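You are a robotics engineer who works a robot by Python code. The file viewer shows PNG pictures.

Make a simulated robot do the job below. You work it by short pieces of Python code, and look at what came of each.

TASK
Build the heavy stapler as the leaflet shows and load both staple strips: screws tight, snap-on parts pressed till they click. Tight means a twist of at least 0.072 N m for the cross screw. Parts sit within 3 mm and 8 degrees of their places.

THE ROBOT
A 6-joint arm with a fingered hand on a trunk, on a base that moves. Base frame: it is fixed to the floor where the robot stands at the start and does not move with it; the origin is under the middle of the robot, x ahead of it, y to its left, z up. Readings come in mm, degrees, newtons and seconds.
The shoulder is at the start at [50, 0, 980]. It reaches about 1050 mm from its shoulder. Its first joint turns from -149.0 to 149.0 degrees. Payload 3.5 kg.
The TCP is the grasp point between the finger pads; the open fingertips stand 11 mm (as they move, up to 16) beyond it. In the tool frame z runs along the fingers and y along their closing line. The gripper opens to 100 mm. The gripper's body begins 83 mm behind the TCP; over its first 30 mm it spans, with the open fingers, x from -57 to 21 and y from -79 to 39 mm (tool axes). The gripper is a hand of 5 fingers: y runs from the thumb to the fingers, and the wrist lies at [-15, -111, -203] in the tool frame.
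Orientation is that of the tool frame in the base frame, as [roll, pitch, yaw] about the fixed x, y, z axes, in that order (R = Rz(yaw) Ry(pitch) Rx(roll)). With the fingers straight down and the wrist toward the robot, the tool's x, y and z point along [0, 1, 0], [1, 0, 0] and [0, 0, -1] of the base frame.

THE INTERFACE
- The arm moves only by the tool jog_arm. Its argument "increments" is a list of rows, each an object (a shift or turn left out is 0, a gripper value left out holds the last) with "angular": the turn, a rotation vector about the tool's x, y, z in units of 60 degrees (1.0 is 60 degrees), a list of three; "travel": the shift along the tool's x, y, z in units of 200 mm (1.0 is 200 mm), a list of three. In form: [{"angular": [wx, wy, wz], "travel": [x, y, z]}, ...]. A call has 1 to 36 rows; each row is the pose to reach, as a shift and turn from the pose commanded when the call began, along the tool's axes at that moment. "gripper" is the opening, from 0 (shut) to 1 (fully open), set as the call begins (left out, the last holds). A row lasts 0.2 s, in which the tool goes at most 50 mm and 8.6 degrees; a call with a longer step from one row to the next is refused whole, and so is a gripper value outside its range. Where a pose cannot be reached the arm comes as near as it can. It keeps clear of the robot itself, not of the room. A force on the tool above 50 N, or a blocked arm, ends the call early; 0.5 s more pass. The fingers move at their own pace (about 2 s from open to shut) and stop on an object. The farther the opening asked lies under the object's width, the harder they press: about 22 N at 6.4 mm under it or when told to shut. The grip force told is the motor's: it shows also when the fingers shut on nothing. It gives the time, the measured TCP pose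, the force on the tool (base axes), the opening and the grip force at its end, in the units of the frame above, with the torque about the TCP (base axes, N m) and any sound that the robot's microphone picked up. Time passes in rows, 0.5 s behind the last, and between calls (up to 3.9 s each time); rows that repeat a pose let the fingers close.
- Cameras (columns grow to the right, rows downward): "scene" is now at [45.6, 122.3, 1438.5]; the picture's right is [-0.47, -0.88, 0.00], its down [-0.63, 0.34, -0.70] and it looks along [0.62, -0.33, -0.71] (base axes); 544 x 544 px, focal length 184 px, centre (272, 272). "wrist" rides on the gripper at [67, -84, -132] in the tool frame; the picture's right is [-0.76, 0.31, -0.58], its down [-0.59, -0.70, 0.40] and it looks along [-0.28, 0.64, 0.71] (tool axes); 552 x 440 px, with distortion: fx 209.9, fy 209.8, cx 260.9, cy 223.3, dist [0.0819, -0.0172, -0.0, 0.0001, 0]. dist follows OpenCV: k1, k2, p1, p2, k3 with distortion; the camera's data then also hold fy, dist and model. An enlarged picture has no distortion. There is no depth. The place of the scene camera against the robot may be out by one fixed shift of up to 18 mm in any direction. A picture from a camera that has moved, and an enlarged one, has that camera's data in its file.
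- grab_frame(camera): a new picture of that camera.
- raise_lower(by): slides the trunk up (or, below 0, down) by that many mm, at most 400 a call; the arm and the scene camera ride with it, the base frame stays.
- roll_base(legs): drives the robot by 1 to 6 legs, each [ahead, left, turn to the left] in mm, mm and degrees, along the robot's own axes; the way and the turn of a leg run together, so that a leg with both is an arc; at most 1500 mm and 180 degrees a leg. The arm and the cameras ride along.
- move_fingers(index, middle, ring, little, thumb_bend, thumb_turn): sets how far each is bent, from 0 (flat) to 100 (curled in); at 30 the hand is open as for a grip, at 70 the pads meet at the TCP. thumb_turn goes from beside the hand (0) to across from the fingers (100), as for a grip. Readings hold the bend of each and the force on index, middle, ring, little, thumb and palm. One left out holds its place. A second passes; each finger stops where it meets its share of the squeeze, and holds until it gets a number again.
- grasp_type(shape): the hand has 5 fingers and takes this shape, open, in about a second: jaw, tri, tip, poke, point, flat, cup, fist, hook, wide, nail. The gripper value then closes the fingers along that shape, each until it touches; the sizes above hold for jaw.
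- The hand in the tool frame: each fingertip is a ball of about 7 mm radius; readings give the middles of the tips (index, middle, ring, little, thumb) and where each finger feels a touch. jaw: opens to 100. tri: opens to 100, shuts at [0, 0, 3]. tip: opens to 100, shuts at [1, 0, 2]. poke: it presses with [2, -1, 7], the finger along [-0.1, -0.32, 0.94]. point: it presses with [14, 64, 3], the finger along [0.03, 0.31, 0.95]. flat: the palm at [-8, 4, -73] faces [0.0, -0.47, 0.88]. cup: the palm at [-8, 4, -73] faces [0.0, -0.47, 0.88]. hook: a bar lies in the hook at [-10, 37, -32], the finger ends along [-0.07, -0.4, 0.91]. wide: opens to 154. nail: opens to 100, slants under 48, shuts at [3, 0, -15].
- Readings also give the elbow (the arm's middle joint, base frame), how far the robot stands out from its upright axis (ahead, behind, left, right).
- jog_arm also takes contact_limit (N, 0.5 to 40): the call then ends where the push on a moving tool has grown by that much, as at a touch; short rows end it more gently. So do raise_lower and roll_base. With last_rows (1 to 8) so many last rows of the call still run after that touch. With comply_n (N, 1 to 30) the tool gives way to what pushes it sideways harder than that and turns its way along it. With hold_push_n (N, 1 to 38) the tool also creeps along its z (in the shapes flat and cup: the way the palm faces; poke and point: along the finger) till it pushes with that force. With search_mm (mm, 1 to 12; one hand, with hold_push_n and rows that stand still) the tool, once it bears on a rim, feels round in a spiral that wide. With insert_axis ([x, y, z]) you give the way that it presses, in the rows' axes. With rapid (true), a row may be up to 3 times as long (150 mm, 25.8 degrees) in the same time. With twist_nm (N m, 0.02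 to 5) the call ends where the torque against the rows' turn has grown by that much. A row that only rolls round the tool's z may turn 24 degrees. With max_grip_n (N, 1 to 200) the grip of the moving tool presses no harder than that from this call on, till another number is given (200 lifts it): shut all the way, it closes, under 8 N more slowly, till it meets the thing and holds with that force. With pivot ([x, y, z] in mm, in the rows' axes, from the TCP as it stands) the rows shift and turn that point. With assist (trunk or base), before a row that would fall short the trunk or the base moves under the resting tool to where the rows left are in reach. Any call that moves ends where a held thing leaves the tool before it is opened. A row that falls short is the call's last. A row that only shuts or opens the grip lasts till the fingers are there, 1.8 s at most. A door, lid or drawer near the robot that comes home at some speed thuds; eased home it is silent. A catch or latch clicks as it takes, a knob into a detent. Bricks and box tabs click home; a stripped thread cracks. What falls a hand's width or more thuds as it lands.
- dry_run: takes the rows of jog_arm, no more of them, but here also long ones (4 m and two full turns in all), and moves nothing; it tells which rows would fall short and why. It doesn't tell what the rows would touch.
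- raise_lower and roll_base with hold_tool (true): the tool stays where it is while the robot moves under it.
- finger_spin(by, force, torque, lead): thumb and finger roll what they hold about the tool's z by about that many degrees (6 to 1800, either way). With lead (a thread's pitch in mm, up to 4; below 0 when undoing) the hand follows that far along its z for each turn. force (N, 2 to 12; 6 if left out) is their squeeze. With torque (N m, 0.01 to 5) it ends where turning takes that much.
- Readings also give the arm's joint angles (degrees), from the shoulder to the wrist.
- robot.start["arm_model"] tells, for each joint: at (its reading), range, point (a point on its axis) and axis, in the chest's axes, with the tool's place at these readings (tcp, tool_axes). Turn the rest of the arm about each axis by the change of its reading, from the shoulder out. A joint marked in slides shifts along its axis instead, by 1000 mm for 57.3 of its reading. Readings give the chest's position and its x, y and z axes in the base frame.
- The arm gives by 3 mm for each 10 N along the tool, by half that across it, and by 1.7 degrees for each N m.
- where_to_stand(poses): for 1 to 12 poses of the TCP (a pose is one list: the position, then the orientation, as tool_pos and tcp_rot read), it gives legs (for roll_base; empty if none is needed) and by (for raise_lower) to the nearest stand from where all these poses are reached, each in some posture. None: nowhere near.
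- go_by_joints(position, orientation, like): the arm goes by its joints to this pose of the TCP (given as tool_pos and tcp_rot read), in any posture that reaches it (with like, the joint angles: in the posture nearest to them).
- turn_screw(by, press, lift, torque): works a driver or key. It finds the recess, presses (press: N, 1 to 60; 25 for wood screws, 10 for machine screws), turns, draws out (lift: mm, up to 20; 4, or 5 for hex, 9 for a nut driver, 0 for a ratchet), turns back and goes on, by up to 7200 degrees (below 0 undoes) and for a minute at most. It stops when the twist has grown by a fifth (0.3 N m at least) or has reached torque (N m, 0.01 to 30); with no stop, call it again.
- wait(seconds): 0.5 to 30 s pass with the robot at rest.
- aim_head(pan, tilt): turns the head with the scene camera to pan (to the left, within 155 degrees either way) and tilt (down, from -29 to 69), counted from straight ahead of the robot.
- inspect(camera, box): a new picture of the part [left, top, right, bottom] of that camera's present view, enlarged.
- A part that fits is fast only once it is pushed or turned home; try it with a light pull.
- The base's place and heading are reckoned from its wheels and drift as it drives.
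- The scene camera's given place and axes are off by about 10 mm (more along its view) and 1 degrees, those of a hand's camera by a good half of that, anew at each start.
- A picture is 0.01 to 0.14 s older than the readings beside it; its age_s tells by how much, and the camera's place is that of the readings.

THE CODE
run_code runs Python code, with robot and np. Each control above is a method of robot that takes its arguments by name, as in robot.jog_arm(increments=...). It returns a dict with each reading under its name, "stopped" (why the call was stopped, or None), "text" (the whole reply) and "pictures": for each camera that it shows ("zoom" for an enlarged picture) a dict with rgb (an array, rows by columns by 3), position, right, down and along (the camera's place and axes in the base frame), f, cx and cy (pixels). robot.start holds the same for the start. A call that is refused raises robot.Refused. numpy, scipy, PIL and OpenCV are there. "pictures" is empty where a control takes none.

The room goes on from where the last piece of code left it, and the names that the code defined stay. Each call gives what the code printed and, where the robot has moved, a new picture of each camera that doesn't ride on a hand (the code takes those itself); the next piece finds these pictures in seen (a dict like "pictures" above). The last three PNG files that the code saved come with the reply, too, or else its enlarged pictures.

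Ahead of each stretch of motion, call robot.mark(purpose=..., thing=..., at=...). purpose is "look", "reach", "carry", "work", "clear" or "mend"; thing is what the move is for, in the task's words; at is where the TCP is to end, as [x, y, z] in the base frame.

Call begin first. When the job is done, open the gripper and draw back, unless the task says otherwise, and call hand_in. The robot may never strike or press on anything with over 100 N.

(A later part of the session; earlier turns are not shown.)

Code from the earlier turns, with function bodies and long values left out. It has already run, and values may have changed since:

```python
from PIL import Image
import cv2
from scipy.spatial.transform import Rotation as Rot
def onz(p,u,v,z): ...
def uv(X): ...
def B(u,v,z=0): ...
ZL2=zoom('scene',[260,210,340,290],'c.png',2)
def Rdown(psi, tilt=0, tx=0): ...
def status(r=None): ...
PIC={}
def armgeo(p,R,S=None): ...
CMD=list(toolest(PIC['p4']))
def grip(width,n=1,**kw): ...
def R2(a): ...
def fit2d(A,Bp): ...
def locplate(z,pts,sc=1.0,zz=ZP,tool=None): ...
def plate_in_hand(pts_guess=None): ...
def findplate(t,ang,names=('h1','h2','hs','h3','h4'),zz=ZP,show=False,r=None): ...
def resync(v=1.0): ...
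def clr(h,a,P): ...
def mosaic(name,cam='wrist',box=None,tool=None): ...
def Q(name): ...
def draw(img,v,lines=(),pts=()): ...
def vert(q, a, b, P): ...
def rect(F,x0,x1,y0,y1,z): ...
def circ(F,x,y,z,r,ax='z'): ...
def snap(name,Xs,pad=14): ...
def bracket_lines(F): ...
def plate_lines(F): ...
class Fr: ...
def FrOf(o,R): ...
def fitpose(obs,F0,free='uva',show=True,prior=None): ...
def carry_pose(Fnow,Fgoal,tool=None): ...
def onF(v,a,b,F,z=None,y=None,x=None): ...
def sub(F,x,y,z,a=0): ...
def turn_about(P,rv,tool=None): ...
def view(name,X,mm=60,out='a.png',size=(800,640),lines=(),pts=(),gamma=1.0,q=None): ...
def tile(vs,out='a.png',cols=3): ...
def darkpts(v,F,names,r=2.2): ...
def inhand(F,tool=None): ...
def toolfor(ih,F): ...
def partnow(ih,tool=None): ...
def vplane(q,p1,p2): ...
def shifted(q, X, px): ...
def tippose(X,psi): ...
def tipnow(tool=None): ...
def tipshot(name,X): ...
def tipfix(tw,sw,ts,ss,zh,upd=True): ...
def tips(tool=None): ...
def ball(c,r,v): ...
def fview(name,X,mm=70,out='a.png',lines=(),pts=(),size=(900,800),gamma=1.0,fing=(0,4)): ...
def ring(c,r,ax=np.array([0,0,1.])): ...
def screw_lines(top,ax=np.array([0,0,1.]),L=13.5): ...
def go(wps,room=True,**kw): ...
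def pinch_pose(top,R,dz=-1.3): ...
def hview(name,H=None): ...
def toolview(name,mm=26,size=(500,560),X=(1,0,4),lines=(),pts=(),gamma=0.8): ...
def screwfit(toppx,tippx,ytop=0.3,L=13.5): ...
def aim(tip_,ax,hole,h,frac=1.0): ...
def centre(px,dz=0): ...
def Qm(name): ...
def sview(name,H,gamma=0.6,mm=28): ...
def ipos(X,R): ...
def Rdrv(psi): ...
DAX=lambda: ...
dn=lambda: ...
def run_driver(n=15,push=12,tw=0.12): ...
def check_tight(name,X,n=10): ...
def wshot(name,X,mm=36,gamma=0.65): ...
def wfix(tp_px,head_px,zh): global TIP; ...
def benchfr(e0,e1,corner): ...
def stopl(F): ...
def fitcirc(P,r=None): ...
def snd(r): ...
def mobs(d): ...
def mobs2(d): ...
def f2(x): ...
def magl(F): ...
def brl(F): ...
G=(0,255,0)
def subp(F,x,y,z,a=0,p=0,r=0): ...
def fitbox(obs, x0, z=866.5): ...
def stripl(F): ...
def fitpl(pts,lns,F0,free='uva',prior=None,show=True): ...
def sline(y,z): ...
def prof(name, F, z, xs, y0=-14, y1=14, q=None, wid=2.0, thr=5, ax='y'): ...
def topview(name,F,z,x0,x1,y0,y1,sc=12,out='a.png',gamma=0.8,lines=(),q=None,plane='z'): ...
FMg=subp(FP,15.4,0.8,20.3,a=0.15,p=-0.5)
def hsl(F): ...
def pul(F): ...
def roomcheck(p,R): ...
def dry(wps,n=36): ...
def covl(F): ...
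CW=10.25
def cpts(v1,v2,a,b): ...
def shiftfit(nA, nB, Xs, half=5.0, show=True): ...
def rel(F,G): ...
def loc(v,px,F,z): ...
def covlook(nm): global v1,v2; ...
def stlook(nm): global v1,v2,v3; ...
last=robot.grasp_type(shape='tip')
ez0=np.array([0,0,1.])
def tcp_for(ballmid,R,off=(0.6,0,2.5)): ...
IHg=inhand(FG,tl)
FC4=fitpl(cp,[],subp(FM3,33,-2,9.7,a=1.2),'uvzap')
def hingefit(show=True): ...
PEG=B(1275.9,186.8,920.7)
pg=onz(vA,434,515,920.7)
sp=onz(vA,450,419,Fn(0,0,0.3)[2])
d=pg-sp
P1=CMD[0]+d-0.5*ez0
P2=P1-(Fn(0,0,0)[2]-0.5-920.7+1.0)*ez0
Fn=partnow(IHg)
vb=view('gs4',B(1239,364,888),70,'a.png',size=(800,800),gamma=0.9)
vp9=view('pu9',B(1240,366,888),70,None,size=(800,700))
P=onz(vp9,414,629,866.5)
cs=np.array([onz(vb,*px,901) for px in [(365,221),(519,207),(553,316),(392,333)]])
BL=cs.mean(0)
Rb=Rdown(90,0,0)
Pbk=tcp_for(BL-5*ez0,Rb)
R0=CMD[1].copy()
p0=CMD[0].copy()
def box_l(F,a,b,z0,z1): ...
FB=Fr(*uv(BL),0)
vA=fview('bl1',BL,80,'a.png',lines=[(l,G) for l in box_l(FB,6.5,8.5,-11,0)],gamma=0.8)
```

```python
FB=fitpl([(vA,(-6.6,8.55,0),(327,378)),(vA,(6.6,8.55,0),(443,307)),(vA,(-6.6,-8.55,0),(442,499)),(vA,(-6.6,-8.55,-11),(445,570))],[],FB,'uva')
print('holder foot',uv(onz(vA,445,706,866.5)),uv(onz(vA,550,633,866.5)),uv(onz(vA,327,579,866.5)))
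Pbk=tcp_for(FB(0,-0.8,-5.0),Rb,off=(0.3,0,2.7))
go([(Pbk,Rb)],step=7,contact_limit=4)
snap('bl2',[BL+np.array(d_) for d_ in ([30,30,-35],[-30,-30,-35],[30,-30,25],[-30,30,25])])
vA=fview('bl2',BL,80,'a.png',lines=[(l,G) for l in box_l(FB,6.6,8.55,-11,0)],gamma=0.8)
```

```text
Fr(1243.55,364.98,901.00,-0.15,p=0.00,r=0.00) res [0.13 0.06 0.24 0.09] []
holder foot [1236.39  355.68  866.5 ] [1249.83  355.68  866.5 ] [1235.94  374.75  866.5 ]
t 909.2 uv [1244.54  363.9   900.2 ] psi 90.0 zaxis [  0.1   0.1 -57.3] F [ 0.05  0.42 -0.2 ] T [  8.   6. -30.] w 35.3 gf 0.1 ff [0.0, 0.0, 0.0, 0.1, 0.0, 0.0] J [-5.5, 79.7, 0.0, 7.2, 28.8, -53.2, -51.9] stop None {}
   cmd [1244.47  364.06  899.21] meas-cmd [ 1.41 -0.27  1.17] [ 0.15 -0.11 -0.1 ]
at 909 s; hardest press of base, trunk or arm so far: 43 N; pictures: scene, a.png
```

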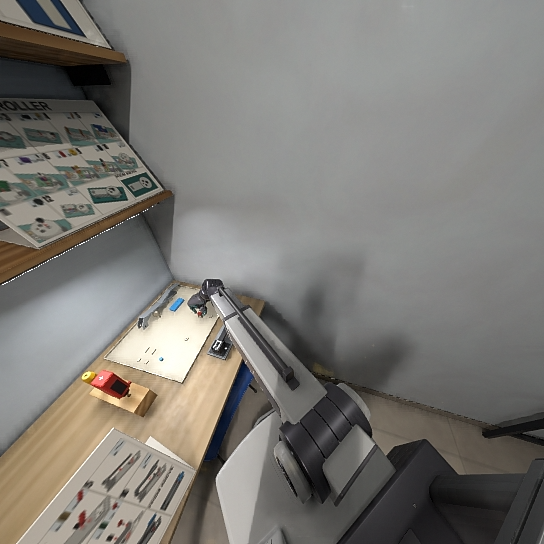

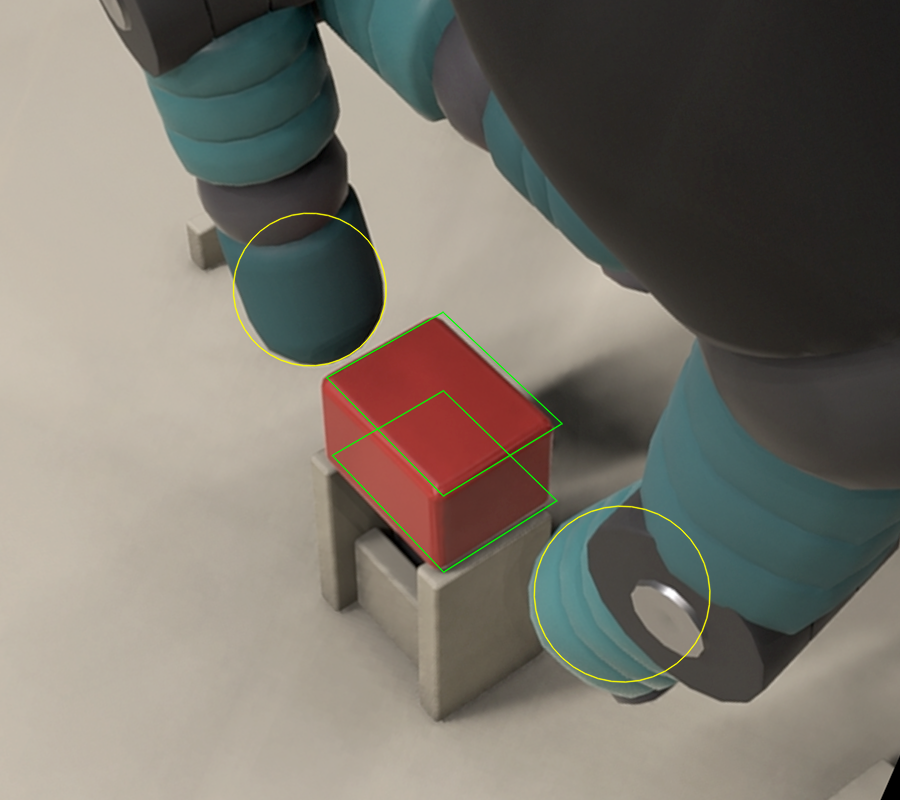

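```python
FB=fitpl([(vA,(-6.5,8.5,0),(321,379)),(vA,(6.5,8.5,0),(437,314)),(vA,(-6.5,-8.5,0),(435,494)),(vA,(6.5,-8.5,0),(555,425)),(vA,(-6.5,-8.5,-11),(437,573))],[],FB,'uva')
Pbk=tcp_for(FB(0,-0.8,-5.0),Rb,off=(0.3,0,2.7)); print(uv(Pbk-CMD[0]))
go([(Pbk,CMD[1].copy())],step=1,upd=False,quiet=True)
grip(0,5,max_grip_n=7); status(); print(last['fingertips'],last.get('touch'))
snap('bl3',[BL+np.array(d_) for d_ in ([30,30,-35],[-30,-30,-35],[30,-30,25],[-30,30,25])])
vA=fview('bl3',BL,80,'a.png',lines=[(l,G) for l in box_l(FB,6.5,8.5,-11,0)],gamma=0.8)
```

```text
Fr(1243.02,365.27,901.00,-0.45,p=0.00,r=0.00) res [0.11 0.03 0.2  0.1  0.08] []
[-1.16  0.41 -0.51]
t 912.3 uv [1241.97  365.58  897.9 ] psi 90.0 zaxis [  0.1   0.1 -57.3] F [-0.26  0.18 -0.3 ] T [-24. -18.   0.] w 12.4 gf 6.8 ff [7.0, 0.0, 0.0, 0.0, 7.0, 0.0] J [-5.7, 79.6, 0.0, 7.2, 28.7, -53.0, -51.8] stop None {}
[[0.3, 13.5, 3.1], [-8.3, -15.1, -44.6], [-22.7, -19.2, -52.1], [-31.5, -16.6, -60.9], [0.3, -14.1, 2.9]] [[1.1, 10.3, 2.8], None, None, None, [-0.2, -8.0, 3.3]]
at 912 s; hardest press of base, trunk or arm so far: 43 N; pictures: scene, a.png
```

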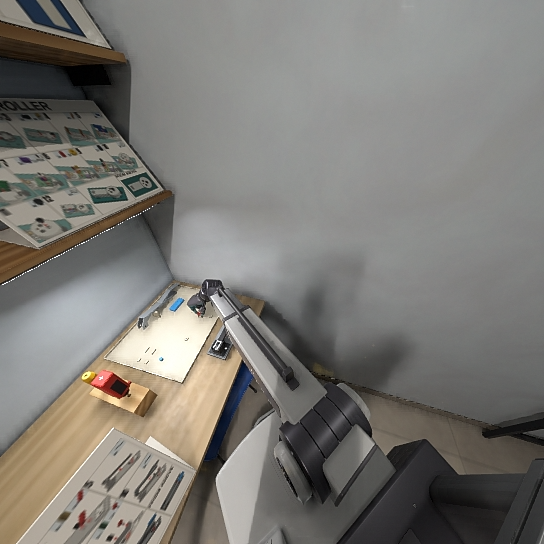

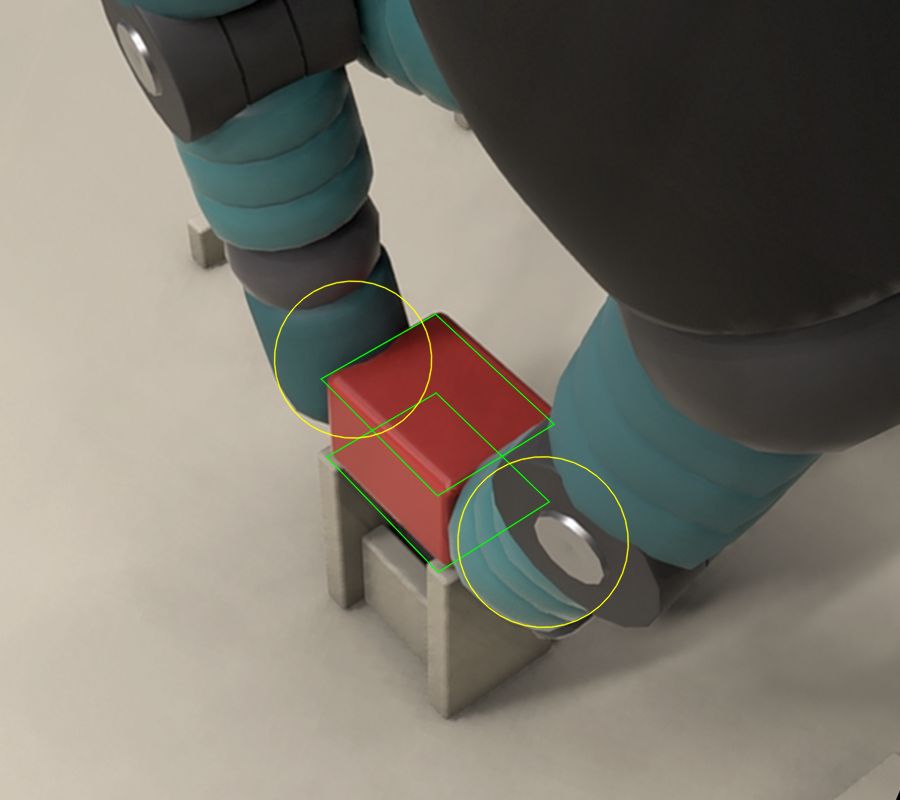

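```python
FB=fitpl([(vA,(-6.5,8.5,0),(327,379)),(vA,(6.5,8.5,0),(441,310)),(vA,(-6.5,-8.5,0),(446,490)),(vA,(-6.5,-8.5,-11),(446,569))],[],FB,'uva')
IHb=inhand(FB,PIC['bl3']['tool']); print(IHb[0].round(2))
FC5=Fr(FC4.u+0.7,FC4.v+1.2,FC4.z-0.4,-1.75,0.3,0)
SL=FC5(202.05,0,28.9); print(uv(SL))
Fg=Fr(*uv(SL+(34.5+8)*ez0),-1.75)
Ph,Rh=toolfor(IHb,Fg); print(uv(Ph),armgeo(Ph,Rh))
p0,R0=CMD[0].copy(),CMD[1].copy()
robot.mark(purpose='carry',thing='driver blade',at=(Ph-31*ez0).tolist())
go([(p0+12*ez0,R0)],step=6,quiet=True,upd=False,contact_limit=4) if False else None
go([(p0+42*ez0,R0),(B(1285,285,985),Rh),(Ph+B(-4,14,7)-B(0,0,0),Rh),(Ph,Rh)],step=24,blend=12)
print(last['fingertips'],last.get('touch'))
snap('bl4',[SL+np.array(d_) for d_ in ([45,45,-35],[-45,-45,-35],[45,-45,60],[-45,45,60],[45,-45,-35],[-45,45,-35])])
Fn=partnow(IHb)
vA=fview('bl4',SL+15*ez0,70,'a.png',size=(1000,1000),lines=[(l,G) for l in box_l(Fn,6.5,8.5,-11,0)],gamma=0.6)
view('bl4',SL+B(-20,0,0)-B(0,0,0),150,'b.png',size=(1000,900),gamma=0.7)
```

```text
Fr(1243.74,365.24,901.00,0.45,p=0.00,r=0.00) res [0.2  0.13 0.16 0.06] []
[-0.43  0.78 -2.3 ]
[1328.13  185.56  937.34]
[1327.68  184.8   977.54] {'W': array([1338.14,   73.08, 1180.42]), 'L': 539, 'elev': -3, 'bend': 68}
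t 915.4 uv [1328.56  184.39  978.5 ] psi 87.8 zaxis [  0.1  -0.1 -57.3] F [-0.14  1.16  0.4 ] T [ 5. 42.  0.] w 12.5 gf 7.6 ff [7.0, 0.0, 0.0, 0.0, 7.1, 0.0] J [13.5, 86.9, 0.0, 3.5, 32.7, -68.1, -64.2] stop None {}
   cmd [1327.97  184.67  977.73] meas-cmd [ 0.86 -0.4   0.55] [-0.21 -0.02  0.07]
[[0.3, 13.5, 3.1], [-8.5, -15.2, -49.4], [-22.9, -18.7, -55.6], [-32.6, -16.6, -62.2], [0.3, -14.1, 2.9]] [[0.6, 10.1, 3.5], None, None, None, [0.3, -8.6, 3.2]]
at 915 s; hardest press of base, trunk or arm so far: 43 N; pictures: scene, a.png, b.png
```

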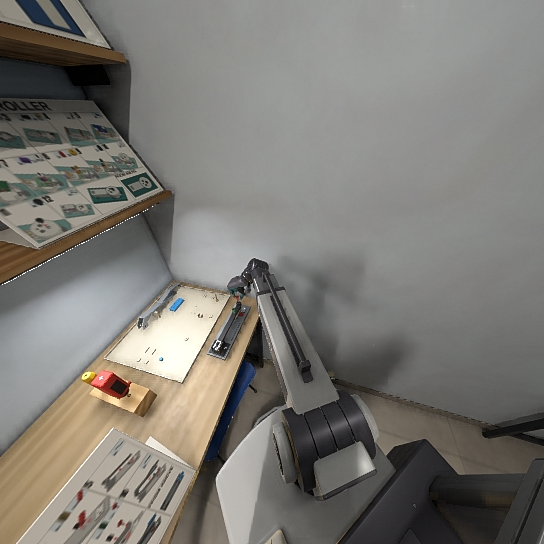

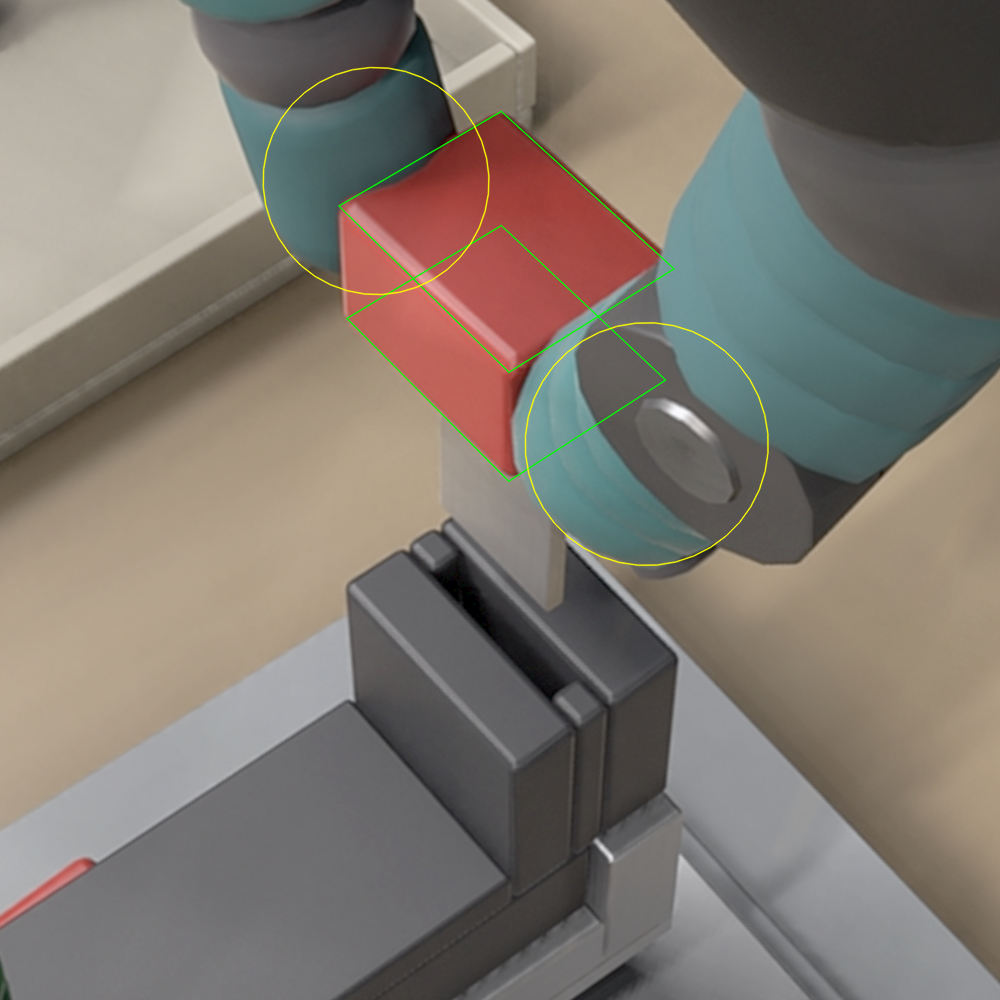

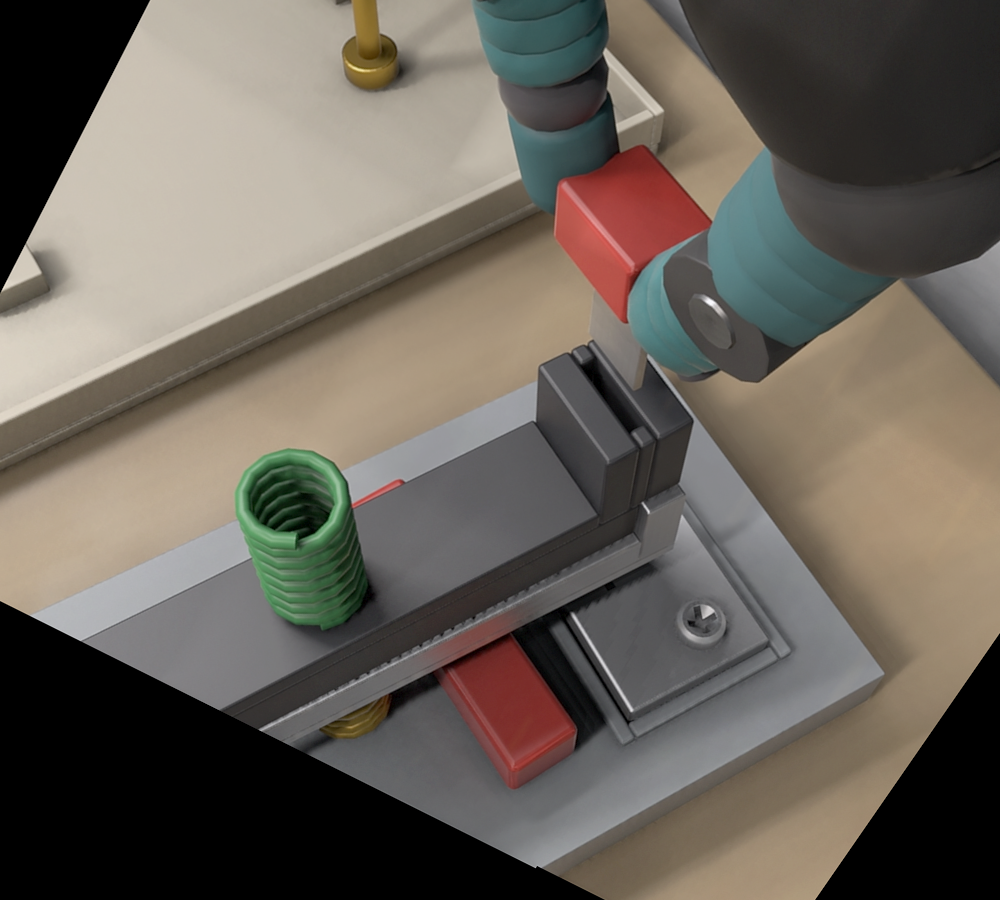

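```python
for px in [(441,503),(550,611)]: print('tip rear face',onF(vA,*px,Fn,x=-0.75))
print('front',onF(vA,564,602,Fn,x=0.75))
cp=[(vA,(194.8,CW,28.9),(346,588)),(vA,(194.8,-CW,28.9),(514,770)),(vA,(210.3,-CW,28.9),(678,657)),(vA,(194.8,CW,13),(350,700)),(vA,(194.8,-CW,13),(511,881)),(vA,(210.3,-CW,9.55),(665,792))]
FC6=fitpl(cp,[],FC5,'uva')
for px in [(436,572),(457,555),(553,698),(575,681)]: print('slot',onF(vA,*px,FC6,z=28.9))
print('blade axis in cover frame',FC6.inv(Fn(0,0,-34.5)).round(2), Fn.a,Fn.p,Fn.r)
zoomv=view('bl4',SL+4*ez0,28,'c.png',size=(1000,1000),gamma=0.6)
```

```text
tip rear face [ -0.75   6.51 -34.52]
tip rear face [ -0.75  -6.06 -33.99]
front [  0.75  -5.81 -34.53]
Fr(1125.79,190.95,909.50,-1.73,p=0.30,r=0.00) res [0.25 0.17 0.15 0.1  0.21 0.04] []
slot [201.1    6.98  28.9 ]
slot [203.3    7.23  28.9 ]
slot [200.94  -7.12  28.9 ]
slot [203.12  -6.99  28.9 ]
blade axis in cover frame [202.53   0.56  37.09] -1.7252451421183557 -0.009681794097112591 -0.07226576143436529
at 915 s; hardest press of base, trunk or arm so far: 43 N; pictures: c.png
```

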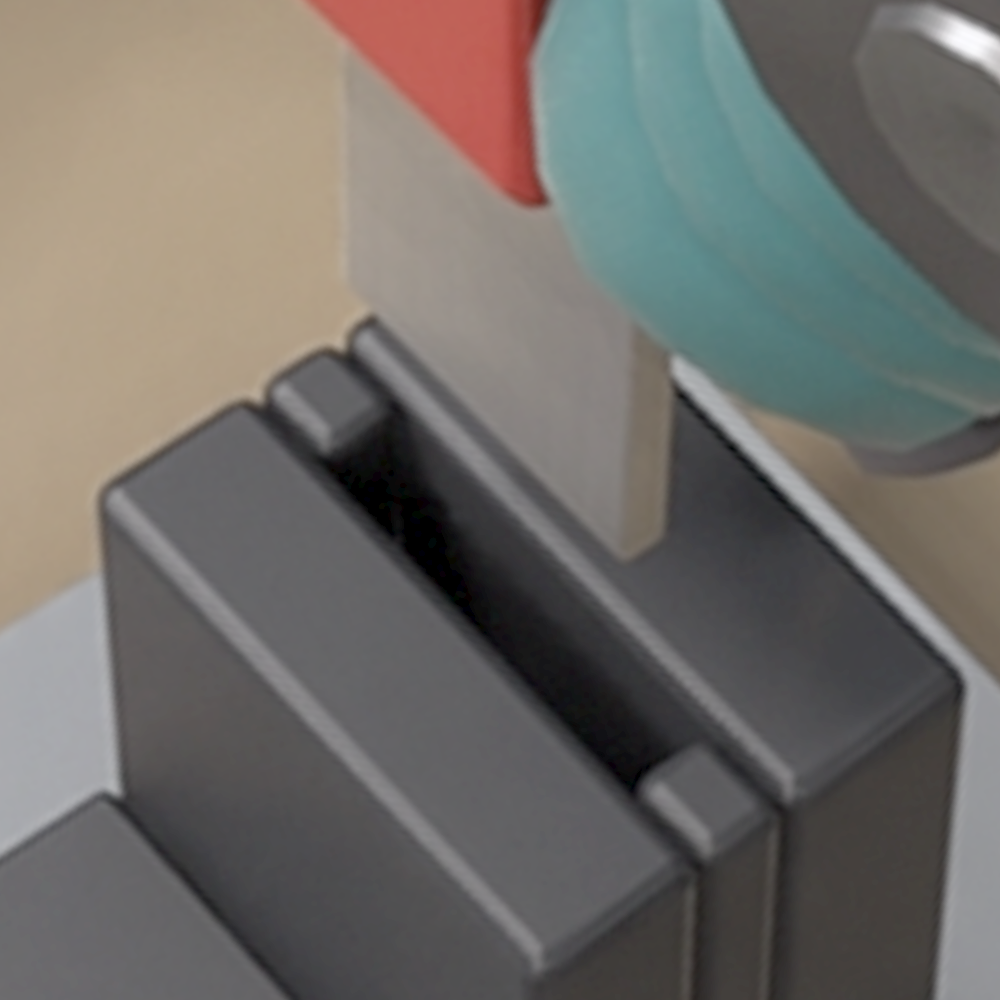

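```python
R0=CMD[1].copy(); P1=CMD[0]+FC6.R@np.array([-0.45,-0.75,-6.6])
go([(P1,R0)],step=2.5,upd=False,contact_limit=3,hold=1)
snap('bl5',[SL+np.array(d_) for d_ in ([25,25,-20],[-25,-25,-20],[25,-25,45],[-25,25,45])])
vA=view('bl5',SL+2*ez0,32,'a.png',size=(1000,1000),gamma=0.6)
```

```text
t 916.7 uv [1327.76  183.14  971.  ] psi 87.8 zaxis [  0.1  -0.1 -57.3] F [ 0.07  0.56 -0.3 ] T [  4. -22. -40.] w 12.5 gf 6.7 ff [7.2, 0.0, 0.1, 0.1, 7.1, 0.0] J [13.5, 86.1, 0.0, 3.4, 32.9, -67.6, -64.6] stop None {}
   cmd [1327.46  183.93  971.13] meas-cmd [ 0.65 -0.74 -0.01] [-0.07  0.01  0.07]
at 917 s; hardest press of base, trunk or arm so far: 43 N; pictures: scene, a.png
```

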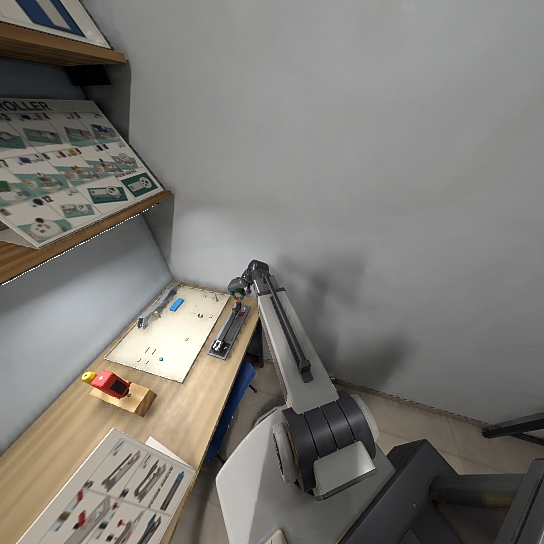

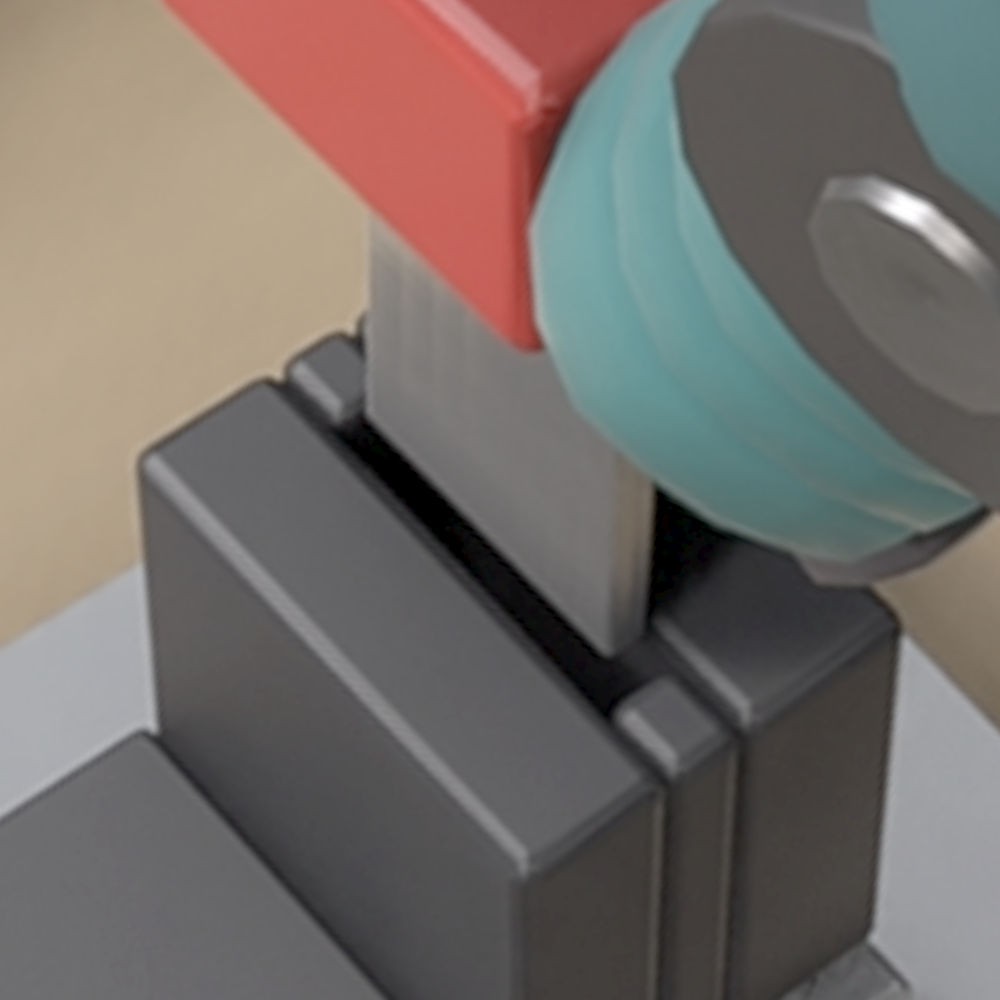

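```python
R0=CMD[1].copy(); z0=CMD[0][2]; P1=CMD[0]+FC6.R@np.array([0,0,-26.5])
go([(P1,R0)],step=2.5,upd=False,contact_limit=3,hold=1)
print('went',z0-CMD[0][2],last['fingertips'])
snap('bl6',[SL+np.array(d_) for d_ in ([25,25,-30],[-25,-25,-30],[25,-25,25],[-25,25,25])])
vA=view('bl6',SL+0*ez0,50,'a.png',size=(1000,1000),gamma=0.6)
```

```text
t 919.5 uv [1328.83  184.86  951.  ] psi 87.8 zaxis [  0.1  -0.1 -57.3] F [-0.45 -0.73  2.7 ] T [-38. -17.   0.] w 12.7 gf 7.4 ff [7.3, 0.0, 0.1, 0.0, 7.6, 0.0] J [13.4, 84.0, 0.0, 3.6, 33.4, -65.7, -65.8] stop stopped in row 11: the force on the tool changed by as much as was asked; the commanded pose now lies on the row's line, as far along as the tool got {}
   cmd [1328.41  184.6   951.32] meas-cmd [0. 0. 0.] [0. 0. 0.]
went 19.81288410766706 [[1.5, 15.1, 3.9], [-8.5, -15.2, -49.4], [-22.9, -18.7, -55.6], [-32.6, -16.6, -62.2], [-0.3, -12.9, 2.8]]
at 919 s; hardest press of base, trunk or arm so far: 43 N; pictures: scene, a.png
```

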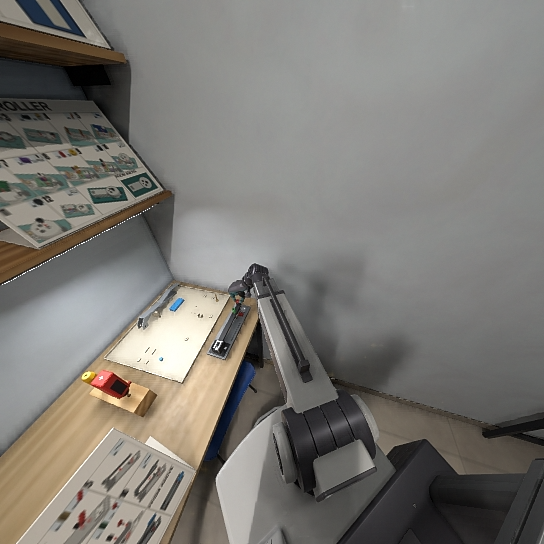

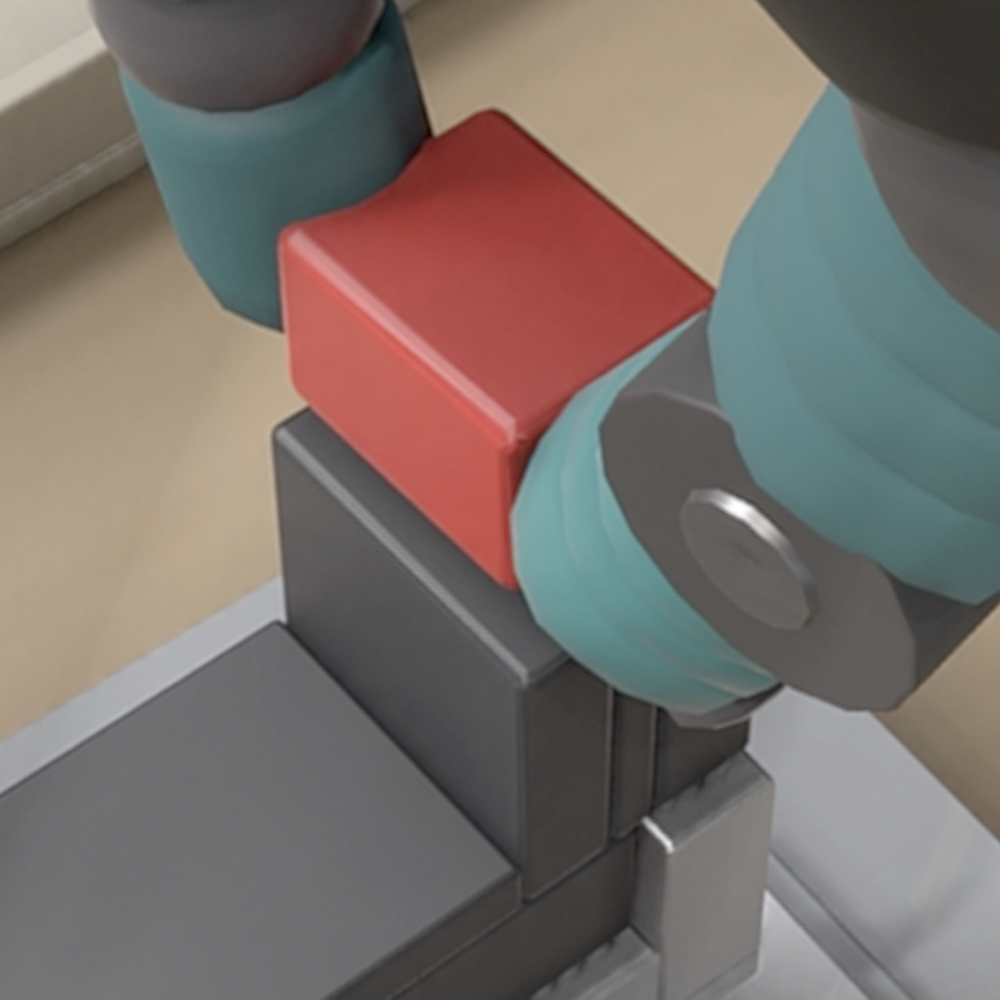

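```python
ims=[]
for n_ in ['mg10','mg11','mg12','mgok','s2g','hs4','hs5','pu5','pu9','cv3','cv4','cv5']:
    try:
        v_=view(n_,FMg(236,0,14),45,None,size=(350,350),gamma=0.7); im=v_['img'].copy(); cv2.putText(im,n_,(5,20),0,0.6,(255,0,0),2); ims.append(im)
    except Exception as e: print(n_,e); ims.append(np.zeros((350,350,3),np.uint8))
Image.fromarray(np.vstack([np.hstack(ims[i:i+4]) for i in (0,4,8)])).save('a.png')
Image.fromarray(ZL2['rgb'][270:440,190:450]).resize((1300,850),Image.BICUBIC).save('b.png')
```

```text
at 919 s; hardest press of base, trunk or arm so far: 43 N; pictures: a.png, b.png
```

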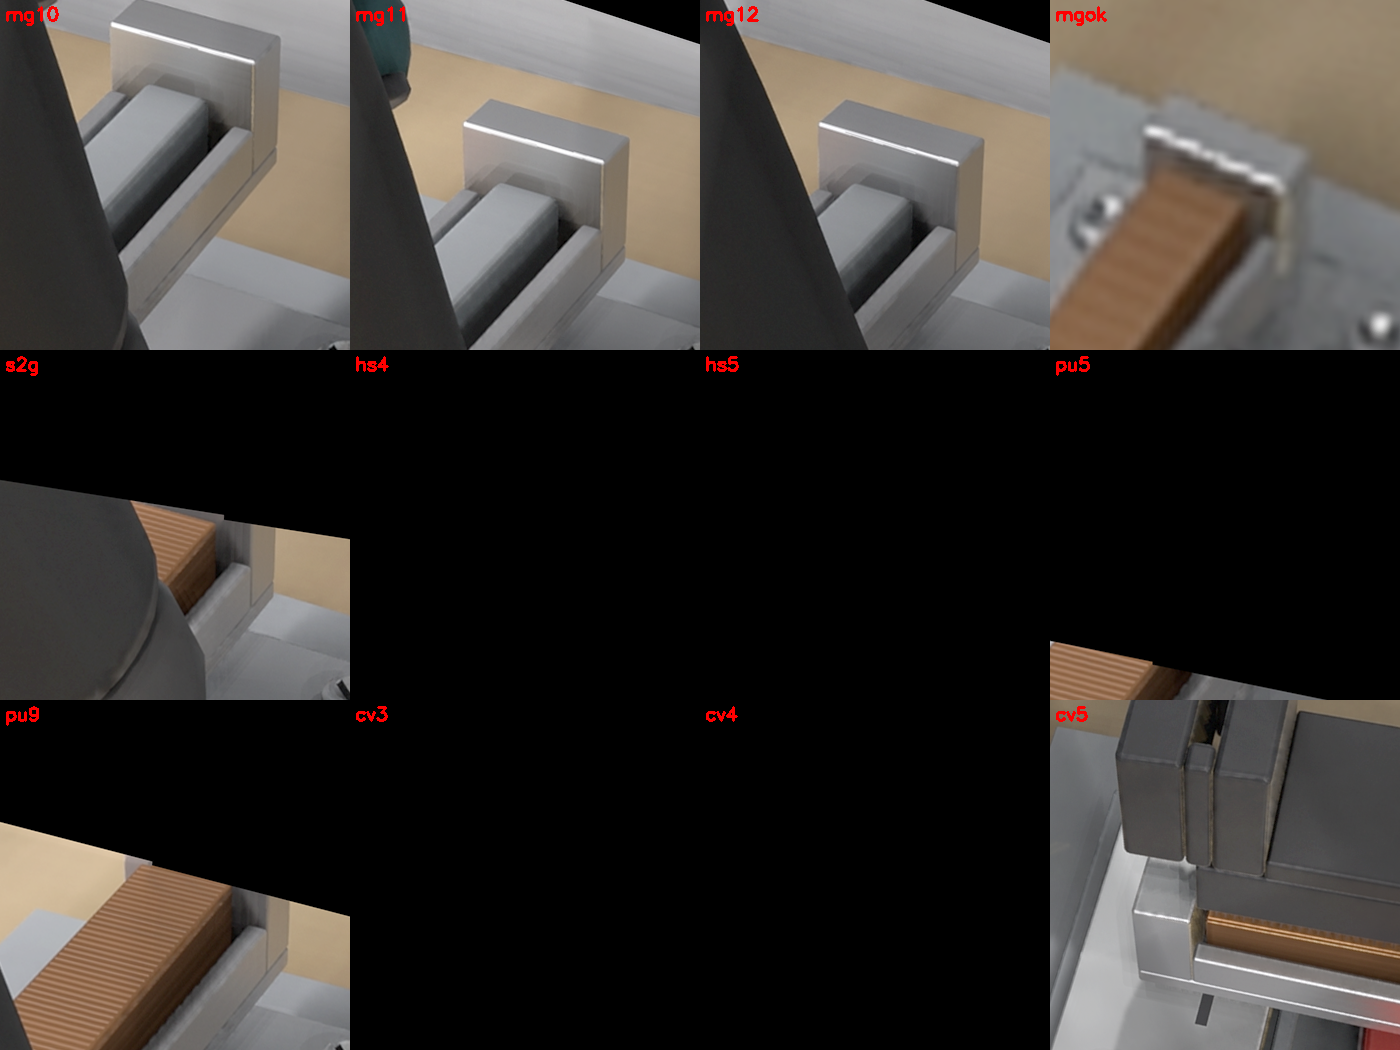

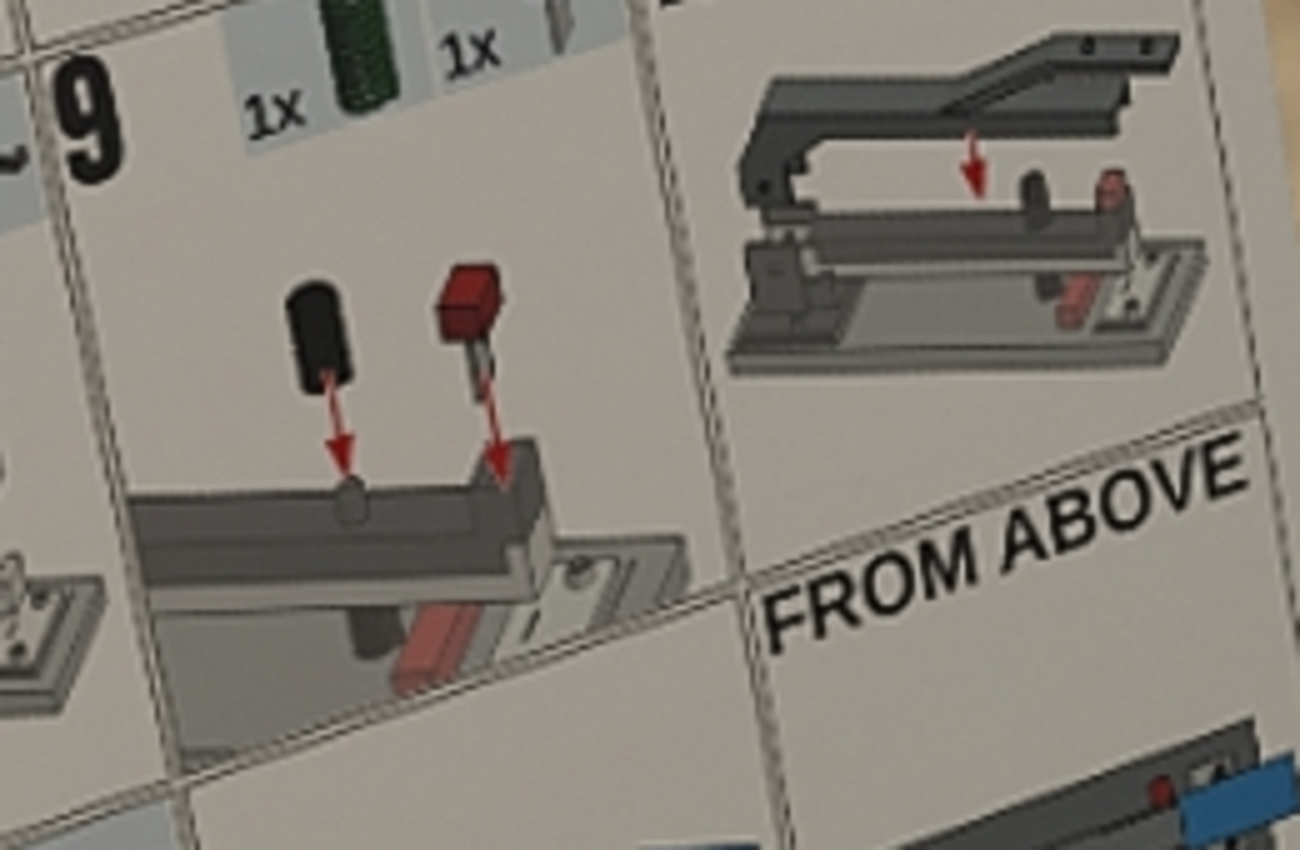

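```python
FC7=fitpl([(vA,(194.8,CW,28.9),(272,432)),(vA,(194.8,-CW,28.9),(524,688)),(vA,(194.8,CW,13),(278,622)),(vA,(194.8,-CW,13),(520,872)),(vA,(210.3,-CW,9.55),(748,745))],[],FC6,'uva')
Fn=partnow(IHb,PIC['bl6']['tool']); print(Fn)
FBn=fitpl([(vA,(-6.5,8.5,0),(277,232)),(vA,(6.5,8.5,0),(494,105)),(vA,(-6.5,-8.5,0),(512,446)),(vA,(-6.5,-8.5,-11),(508,593)),(vA,(-6.5,8.5,-11),(291,388))],[],Fn,'uvzap',prior={'z':0.3,'p':1})
print(FC7.inv(FBn(0,0,0)).round(2),FC7.inv(FBn(0,0,-11)).round(2),FC7.inv(FBn(0,0,-34.5)).round(2))
print('nose corner',onF(vA,667,852,FC7,z=9.8),onF(vA,773,787,FC7,z=9.8),onF(vA,642,821,FC7,z=9.8),'skirt end',onF(vA,630,922,FC7,y=-CW),onF(vA,633,835,FC7,y=-CW))
```

```text
Fr(1126.80,188.77,909.50,-0.78,p=0.30,r=0.00) res [0.22 0.15 0.24 0.24 0.26] []
Fr(1328.87,185.36,953.61,-1.62,p=-0.03,r=-0.18)
Fr(1328.79,186.24,953.61,-0.28,p=0.43,r=-0.18) res [0.13 0.11 0.11 0.14 0.27] []
[201.78   0.22  45.17] [201.75   0.18  34.17] [201.7    0.11  10.67]
nose corner [202.63 -12.72   9.8 ] [209.7 -13.2   9.8] [202.88 -10.42   9.8 ] skirt end [202.61 -10.25  -0.3 ] [202.45 -10.25   8.66]
at 919 s; hardest press of base, trunk or arm so far: 43 N; pictures: none, as the robot has not moved
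```

```python
ex,ey,ez=FC7.R.T
p0,R0=CMD[0].copy(),CMD[1].copy()
piv=FC7(201.9,0,23)
Rr=Rot.from_rotvec(ey*np.radians(3.2)).as_matrix()
P1=p0+1.8*ez; P2=piv+Rr@(p0-piv)+1.8*ez; R2=Rr@R0
print(uv(P2-p0), 'tip',FC7.inv(piv+Rr@(FBn(0,0,-34.5)-piv)).round(2))
P3=P2-8.0*ez-0.35*ex
robot.mark(purpose='carry',thing='driver blade',at=P3.tolist())
go([(P1,R0),(P2,R2)],step=1.5,astep=1.6,blend=0.3,upd=False)
go([(P3,R2)],step=1.6,upd=False,contact_limit=3,hold=1)
print('went',p0[2]-CMD[0][2],last['fingertips'])
snap('bl7',[SL+np.array(d_) for d_ in ([25,25,-30],[-25,-25,-30],[25,-25,25],[-25,25,25])])
vA=view('bl7',SL+0*ez0,50,'a.png',size=(1000,1000),gamma=0.6)
```

```text
[ 1.12 -0.02  1.79] tip [201.01   0.11  10.7 ]
t 920.9 uv [1329.08  185.68  950.6 ] psi 87.9 zaxis [ -3.3  -0.1 -57.2] F [ 0.17  0.76 -0.2 ] T [  3. -36. -20.] w 12.7 gf 6.7 ff [7.0, 0.1, 0.0, 0.1, 7.3, 0.0] J [14.1, 84.1, 0.0, 4.2, 34.7, -68.7, -64.8] stop None {}
   cmd [1329.53  184.58  953.11] meas-cmd [-0.78  0.4  -1.95] [-0.01  0.22  0.  ]
t 922.6 uv [1328.03  184.74  946.9 ] psi 87.9 zaxis [ -3.2   0.  -57.2] F [-1.   -0.02  1.2 ] T [14. -2. 10.] w 14.1 gf 7.2 ff [6.6, 0.1, 0.0, 0.1, 6.8, 0.0] J [14.2, 83.6, 0.0, 4.2, 34.9, -68.2, -65.2] stop stopped in row 6: the force on the tool changed by as much as was asked; the commanded pose now lies on the row's line, as far along as the tool got {}
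   cmd [1328.53  184.77  947.15] meas-cmd [0. 0. 0.] [0. 0. 0.]
went 4.16570191769938 [[-0.1, 15.7, 3.0], [-8.5, -15.2, -49.4], [-22.9, -18.7, -55.6], [-32.6, -16.6, -62.2], [0.8, -11.4, 1.7]]
at 923 s; hardest press of base, trunk or arm so far: 43 N; pictures: scene, a.png
```

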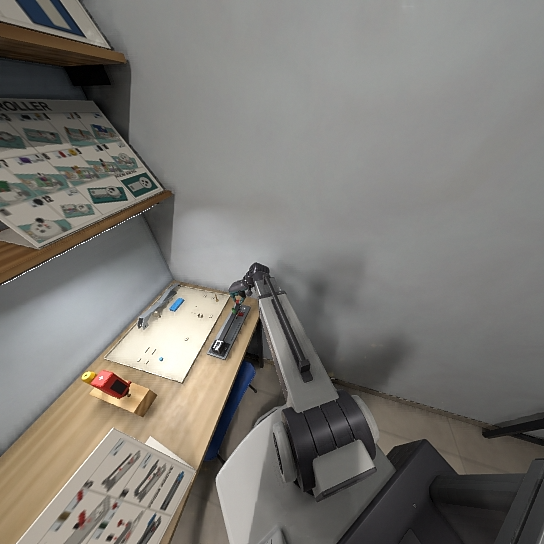

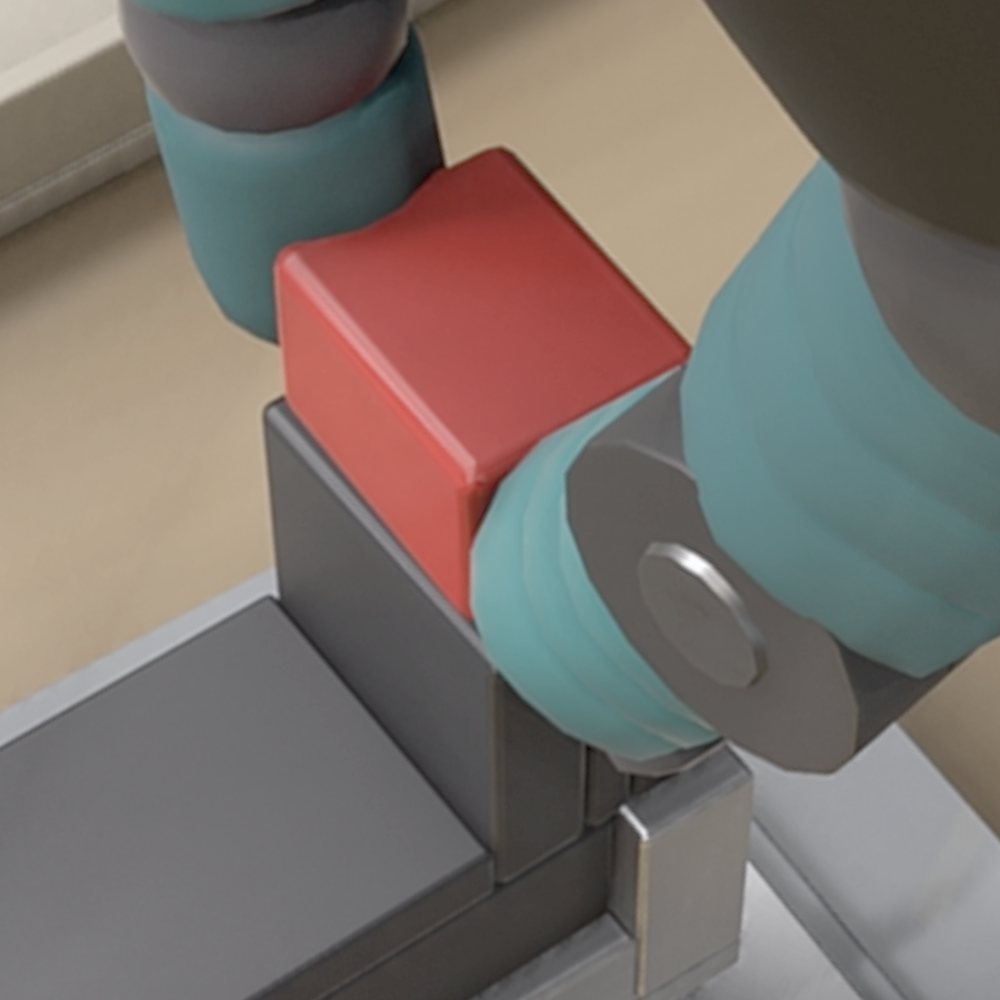

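```python
p0,R0=CMD[0].copy(),CMD[1].copy()
robot.mark(purpose='clear',thing='driver blade',at=(p0+30*ez0).tolist())
grip(32,3,max_grip_n=200); status()
snap('bl8',[SL+np.array(d_) for d_ in ([25,25,-30],[-25,-25,-30],[25,-25,25],[-25,25,25])])
vA=view('bl8',SL+0*ez0,50,'a.png',size=(900,900),gamma=0.6)
Rk=Rdown(90,10,-3)
for p in (B(1246,590,900),B(1243,560,960)): print(armgeo(p,Rk))
print(dry([(p0+35*ez0,R0),(B(1290,330,990),Rk),(B(1243,560,960),Rk)]))
```

```text
t 924.8 uv [1328.1   184.66  946.6 ] psi 87.9 zaxis [ -3.3  -0.1 -57.2] F [ 0.6   0.21 -0.6 ] T [-12.  16. -20.] w 29.3 gf 0.0 ff [0.0, 0.1, 0.0, 0.0, 0.1, 0.1] J [14.1, 83.5, 0.0, 4.2, 34.8, -68.2, -65.2] stop None {}
{'W': array([1294.97,  468.53, 1091.32]), 'L': 800, 'elev': -8, 'bend': 55}
{'W': array([1291.97,  438.53, 1151.32]), 'L': 767, 'elev': -4, 'bend': 59}
every row is in reach
fingertips at the last pose, as now bent (base frame): [[1339.0, -301.0, 957.0], [1328.0, -339.0, 989.0], [1338.0, -353.0, 995.0], [1346.0, -359.0, 1001.0], [1310.0, -338.0, 956.0]]
at 925 s; hardest press of base, trunk or arm so far: 43 N; pictures: scene, a.png
```

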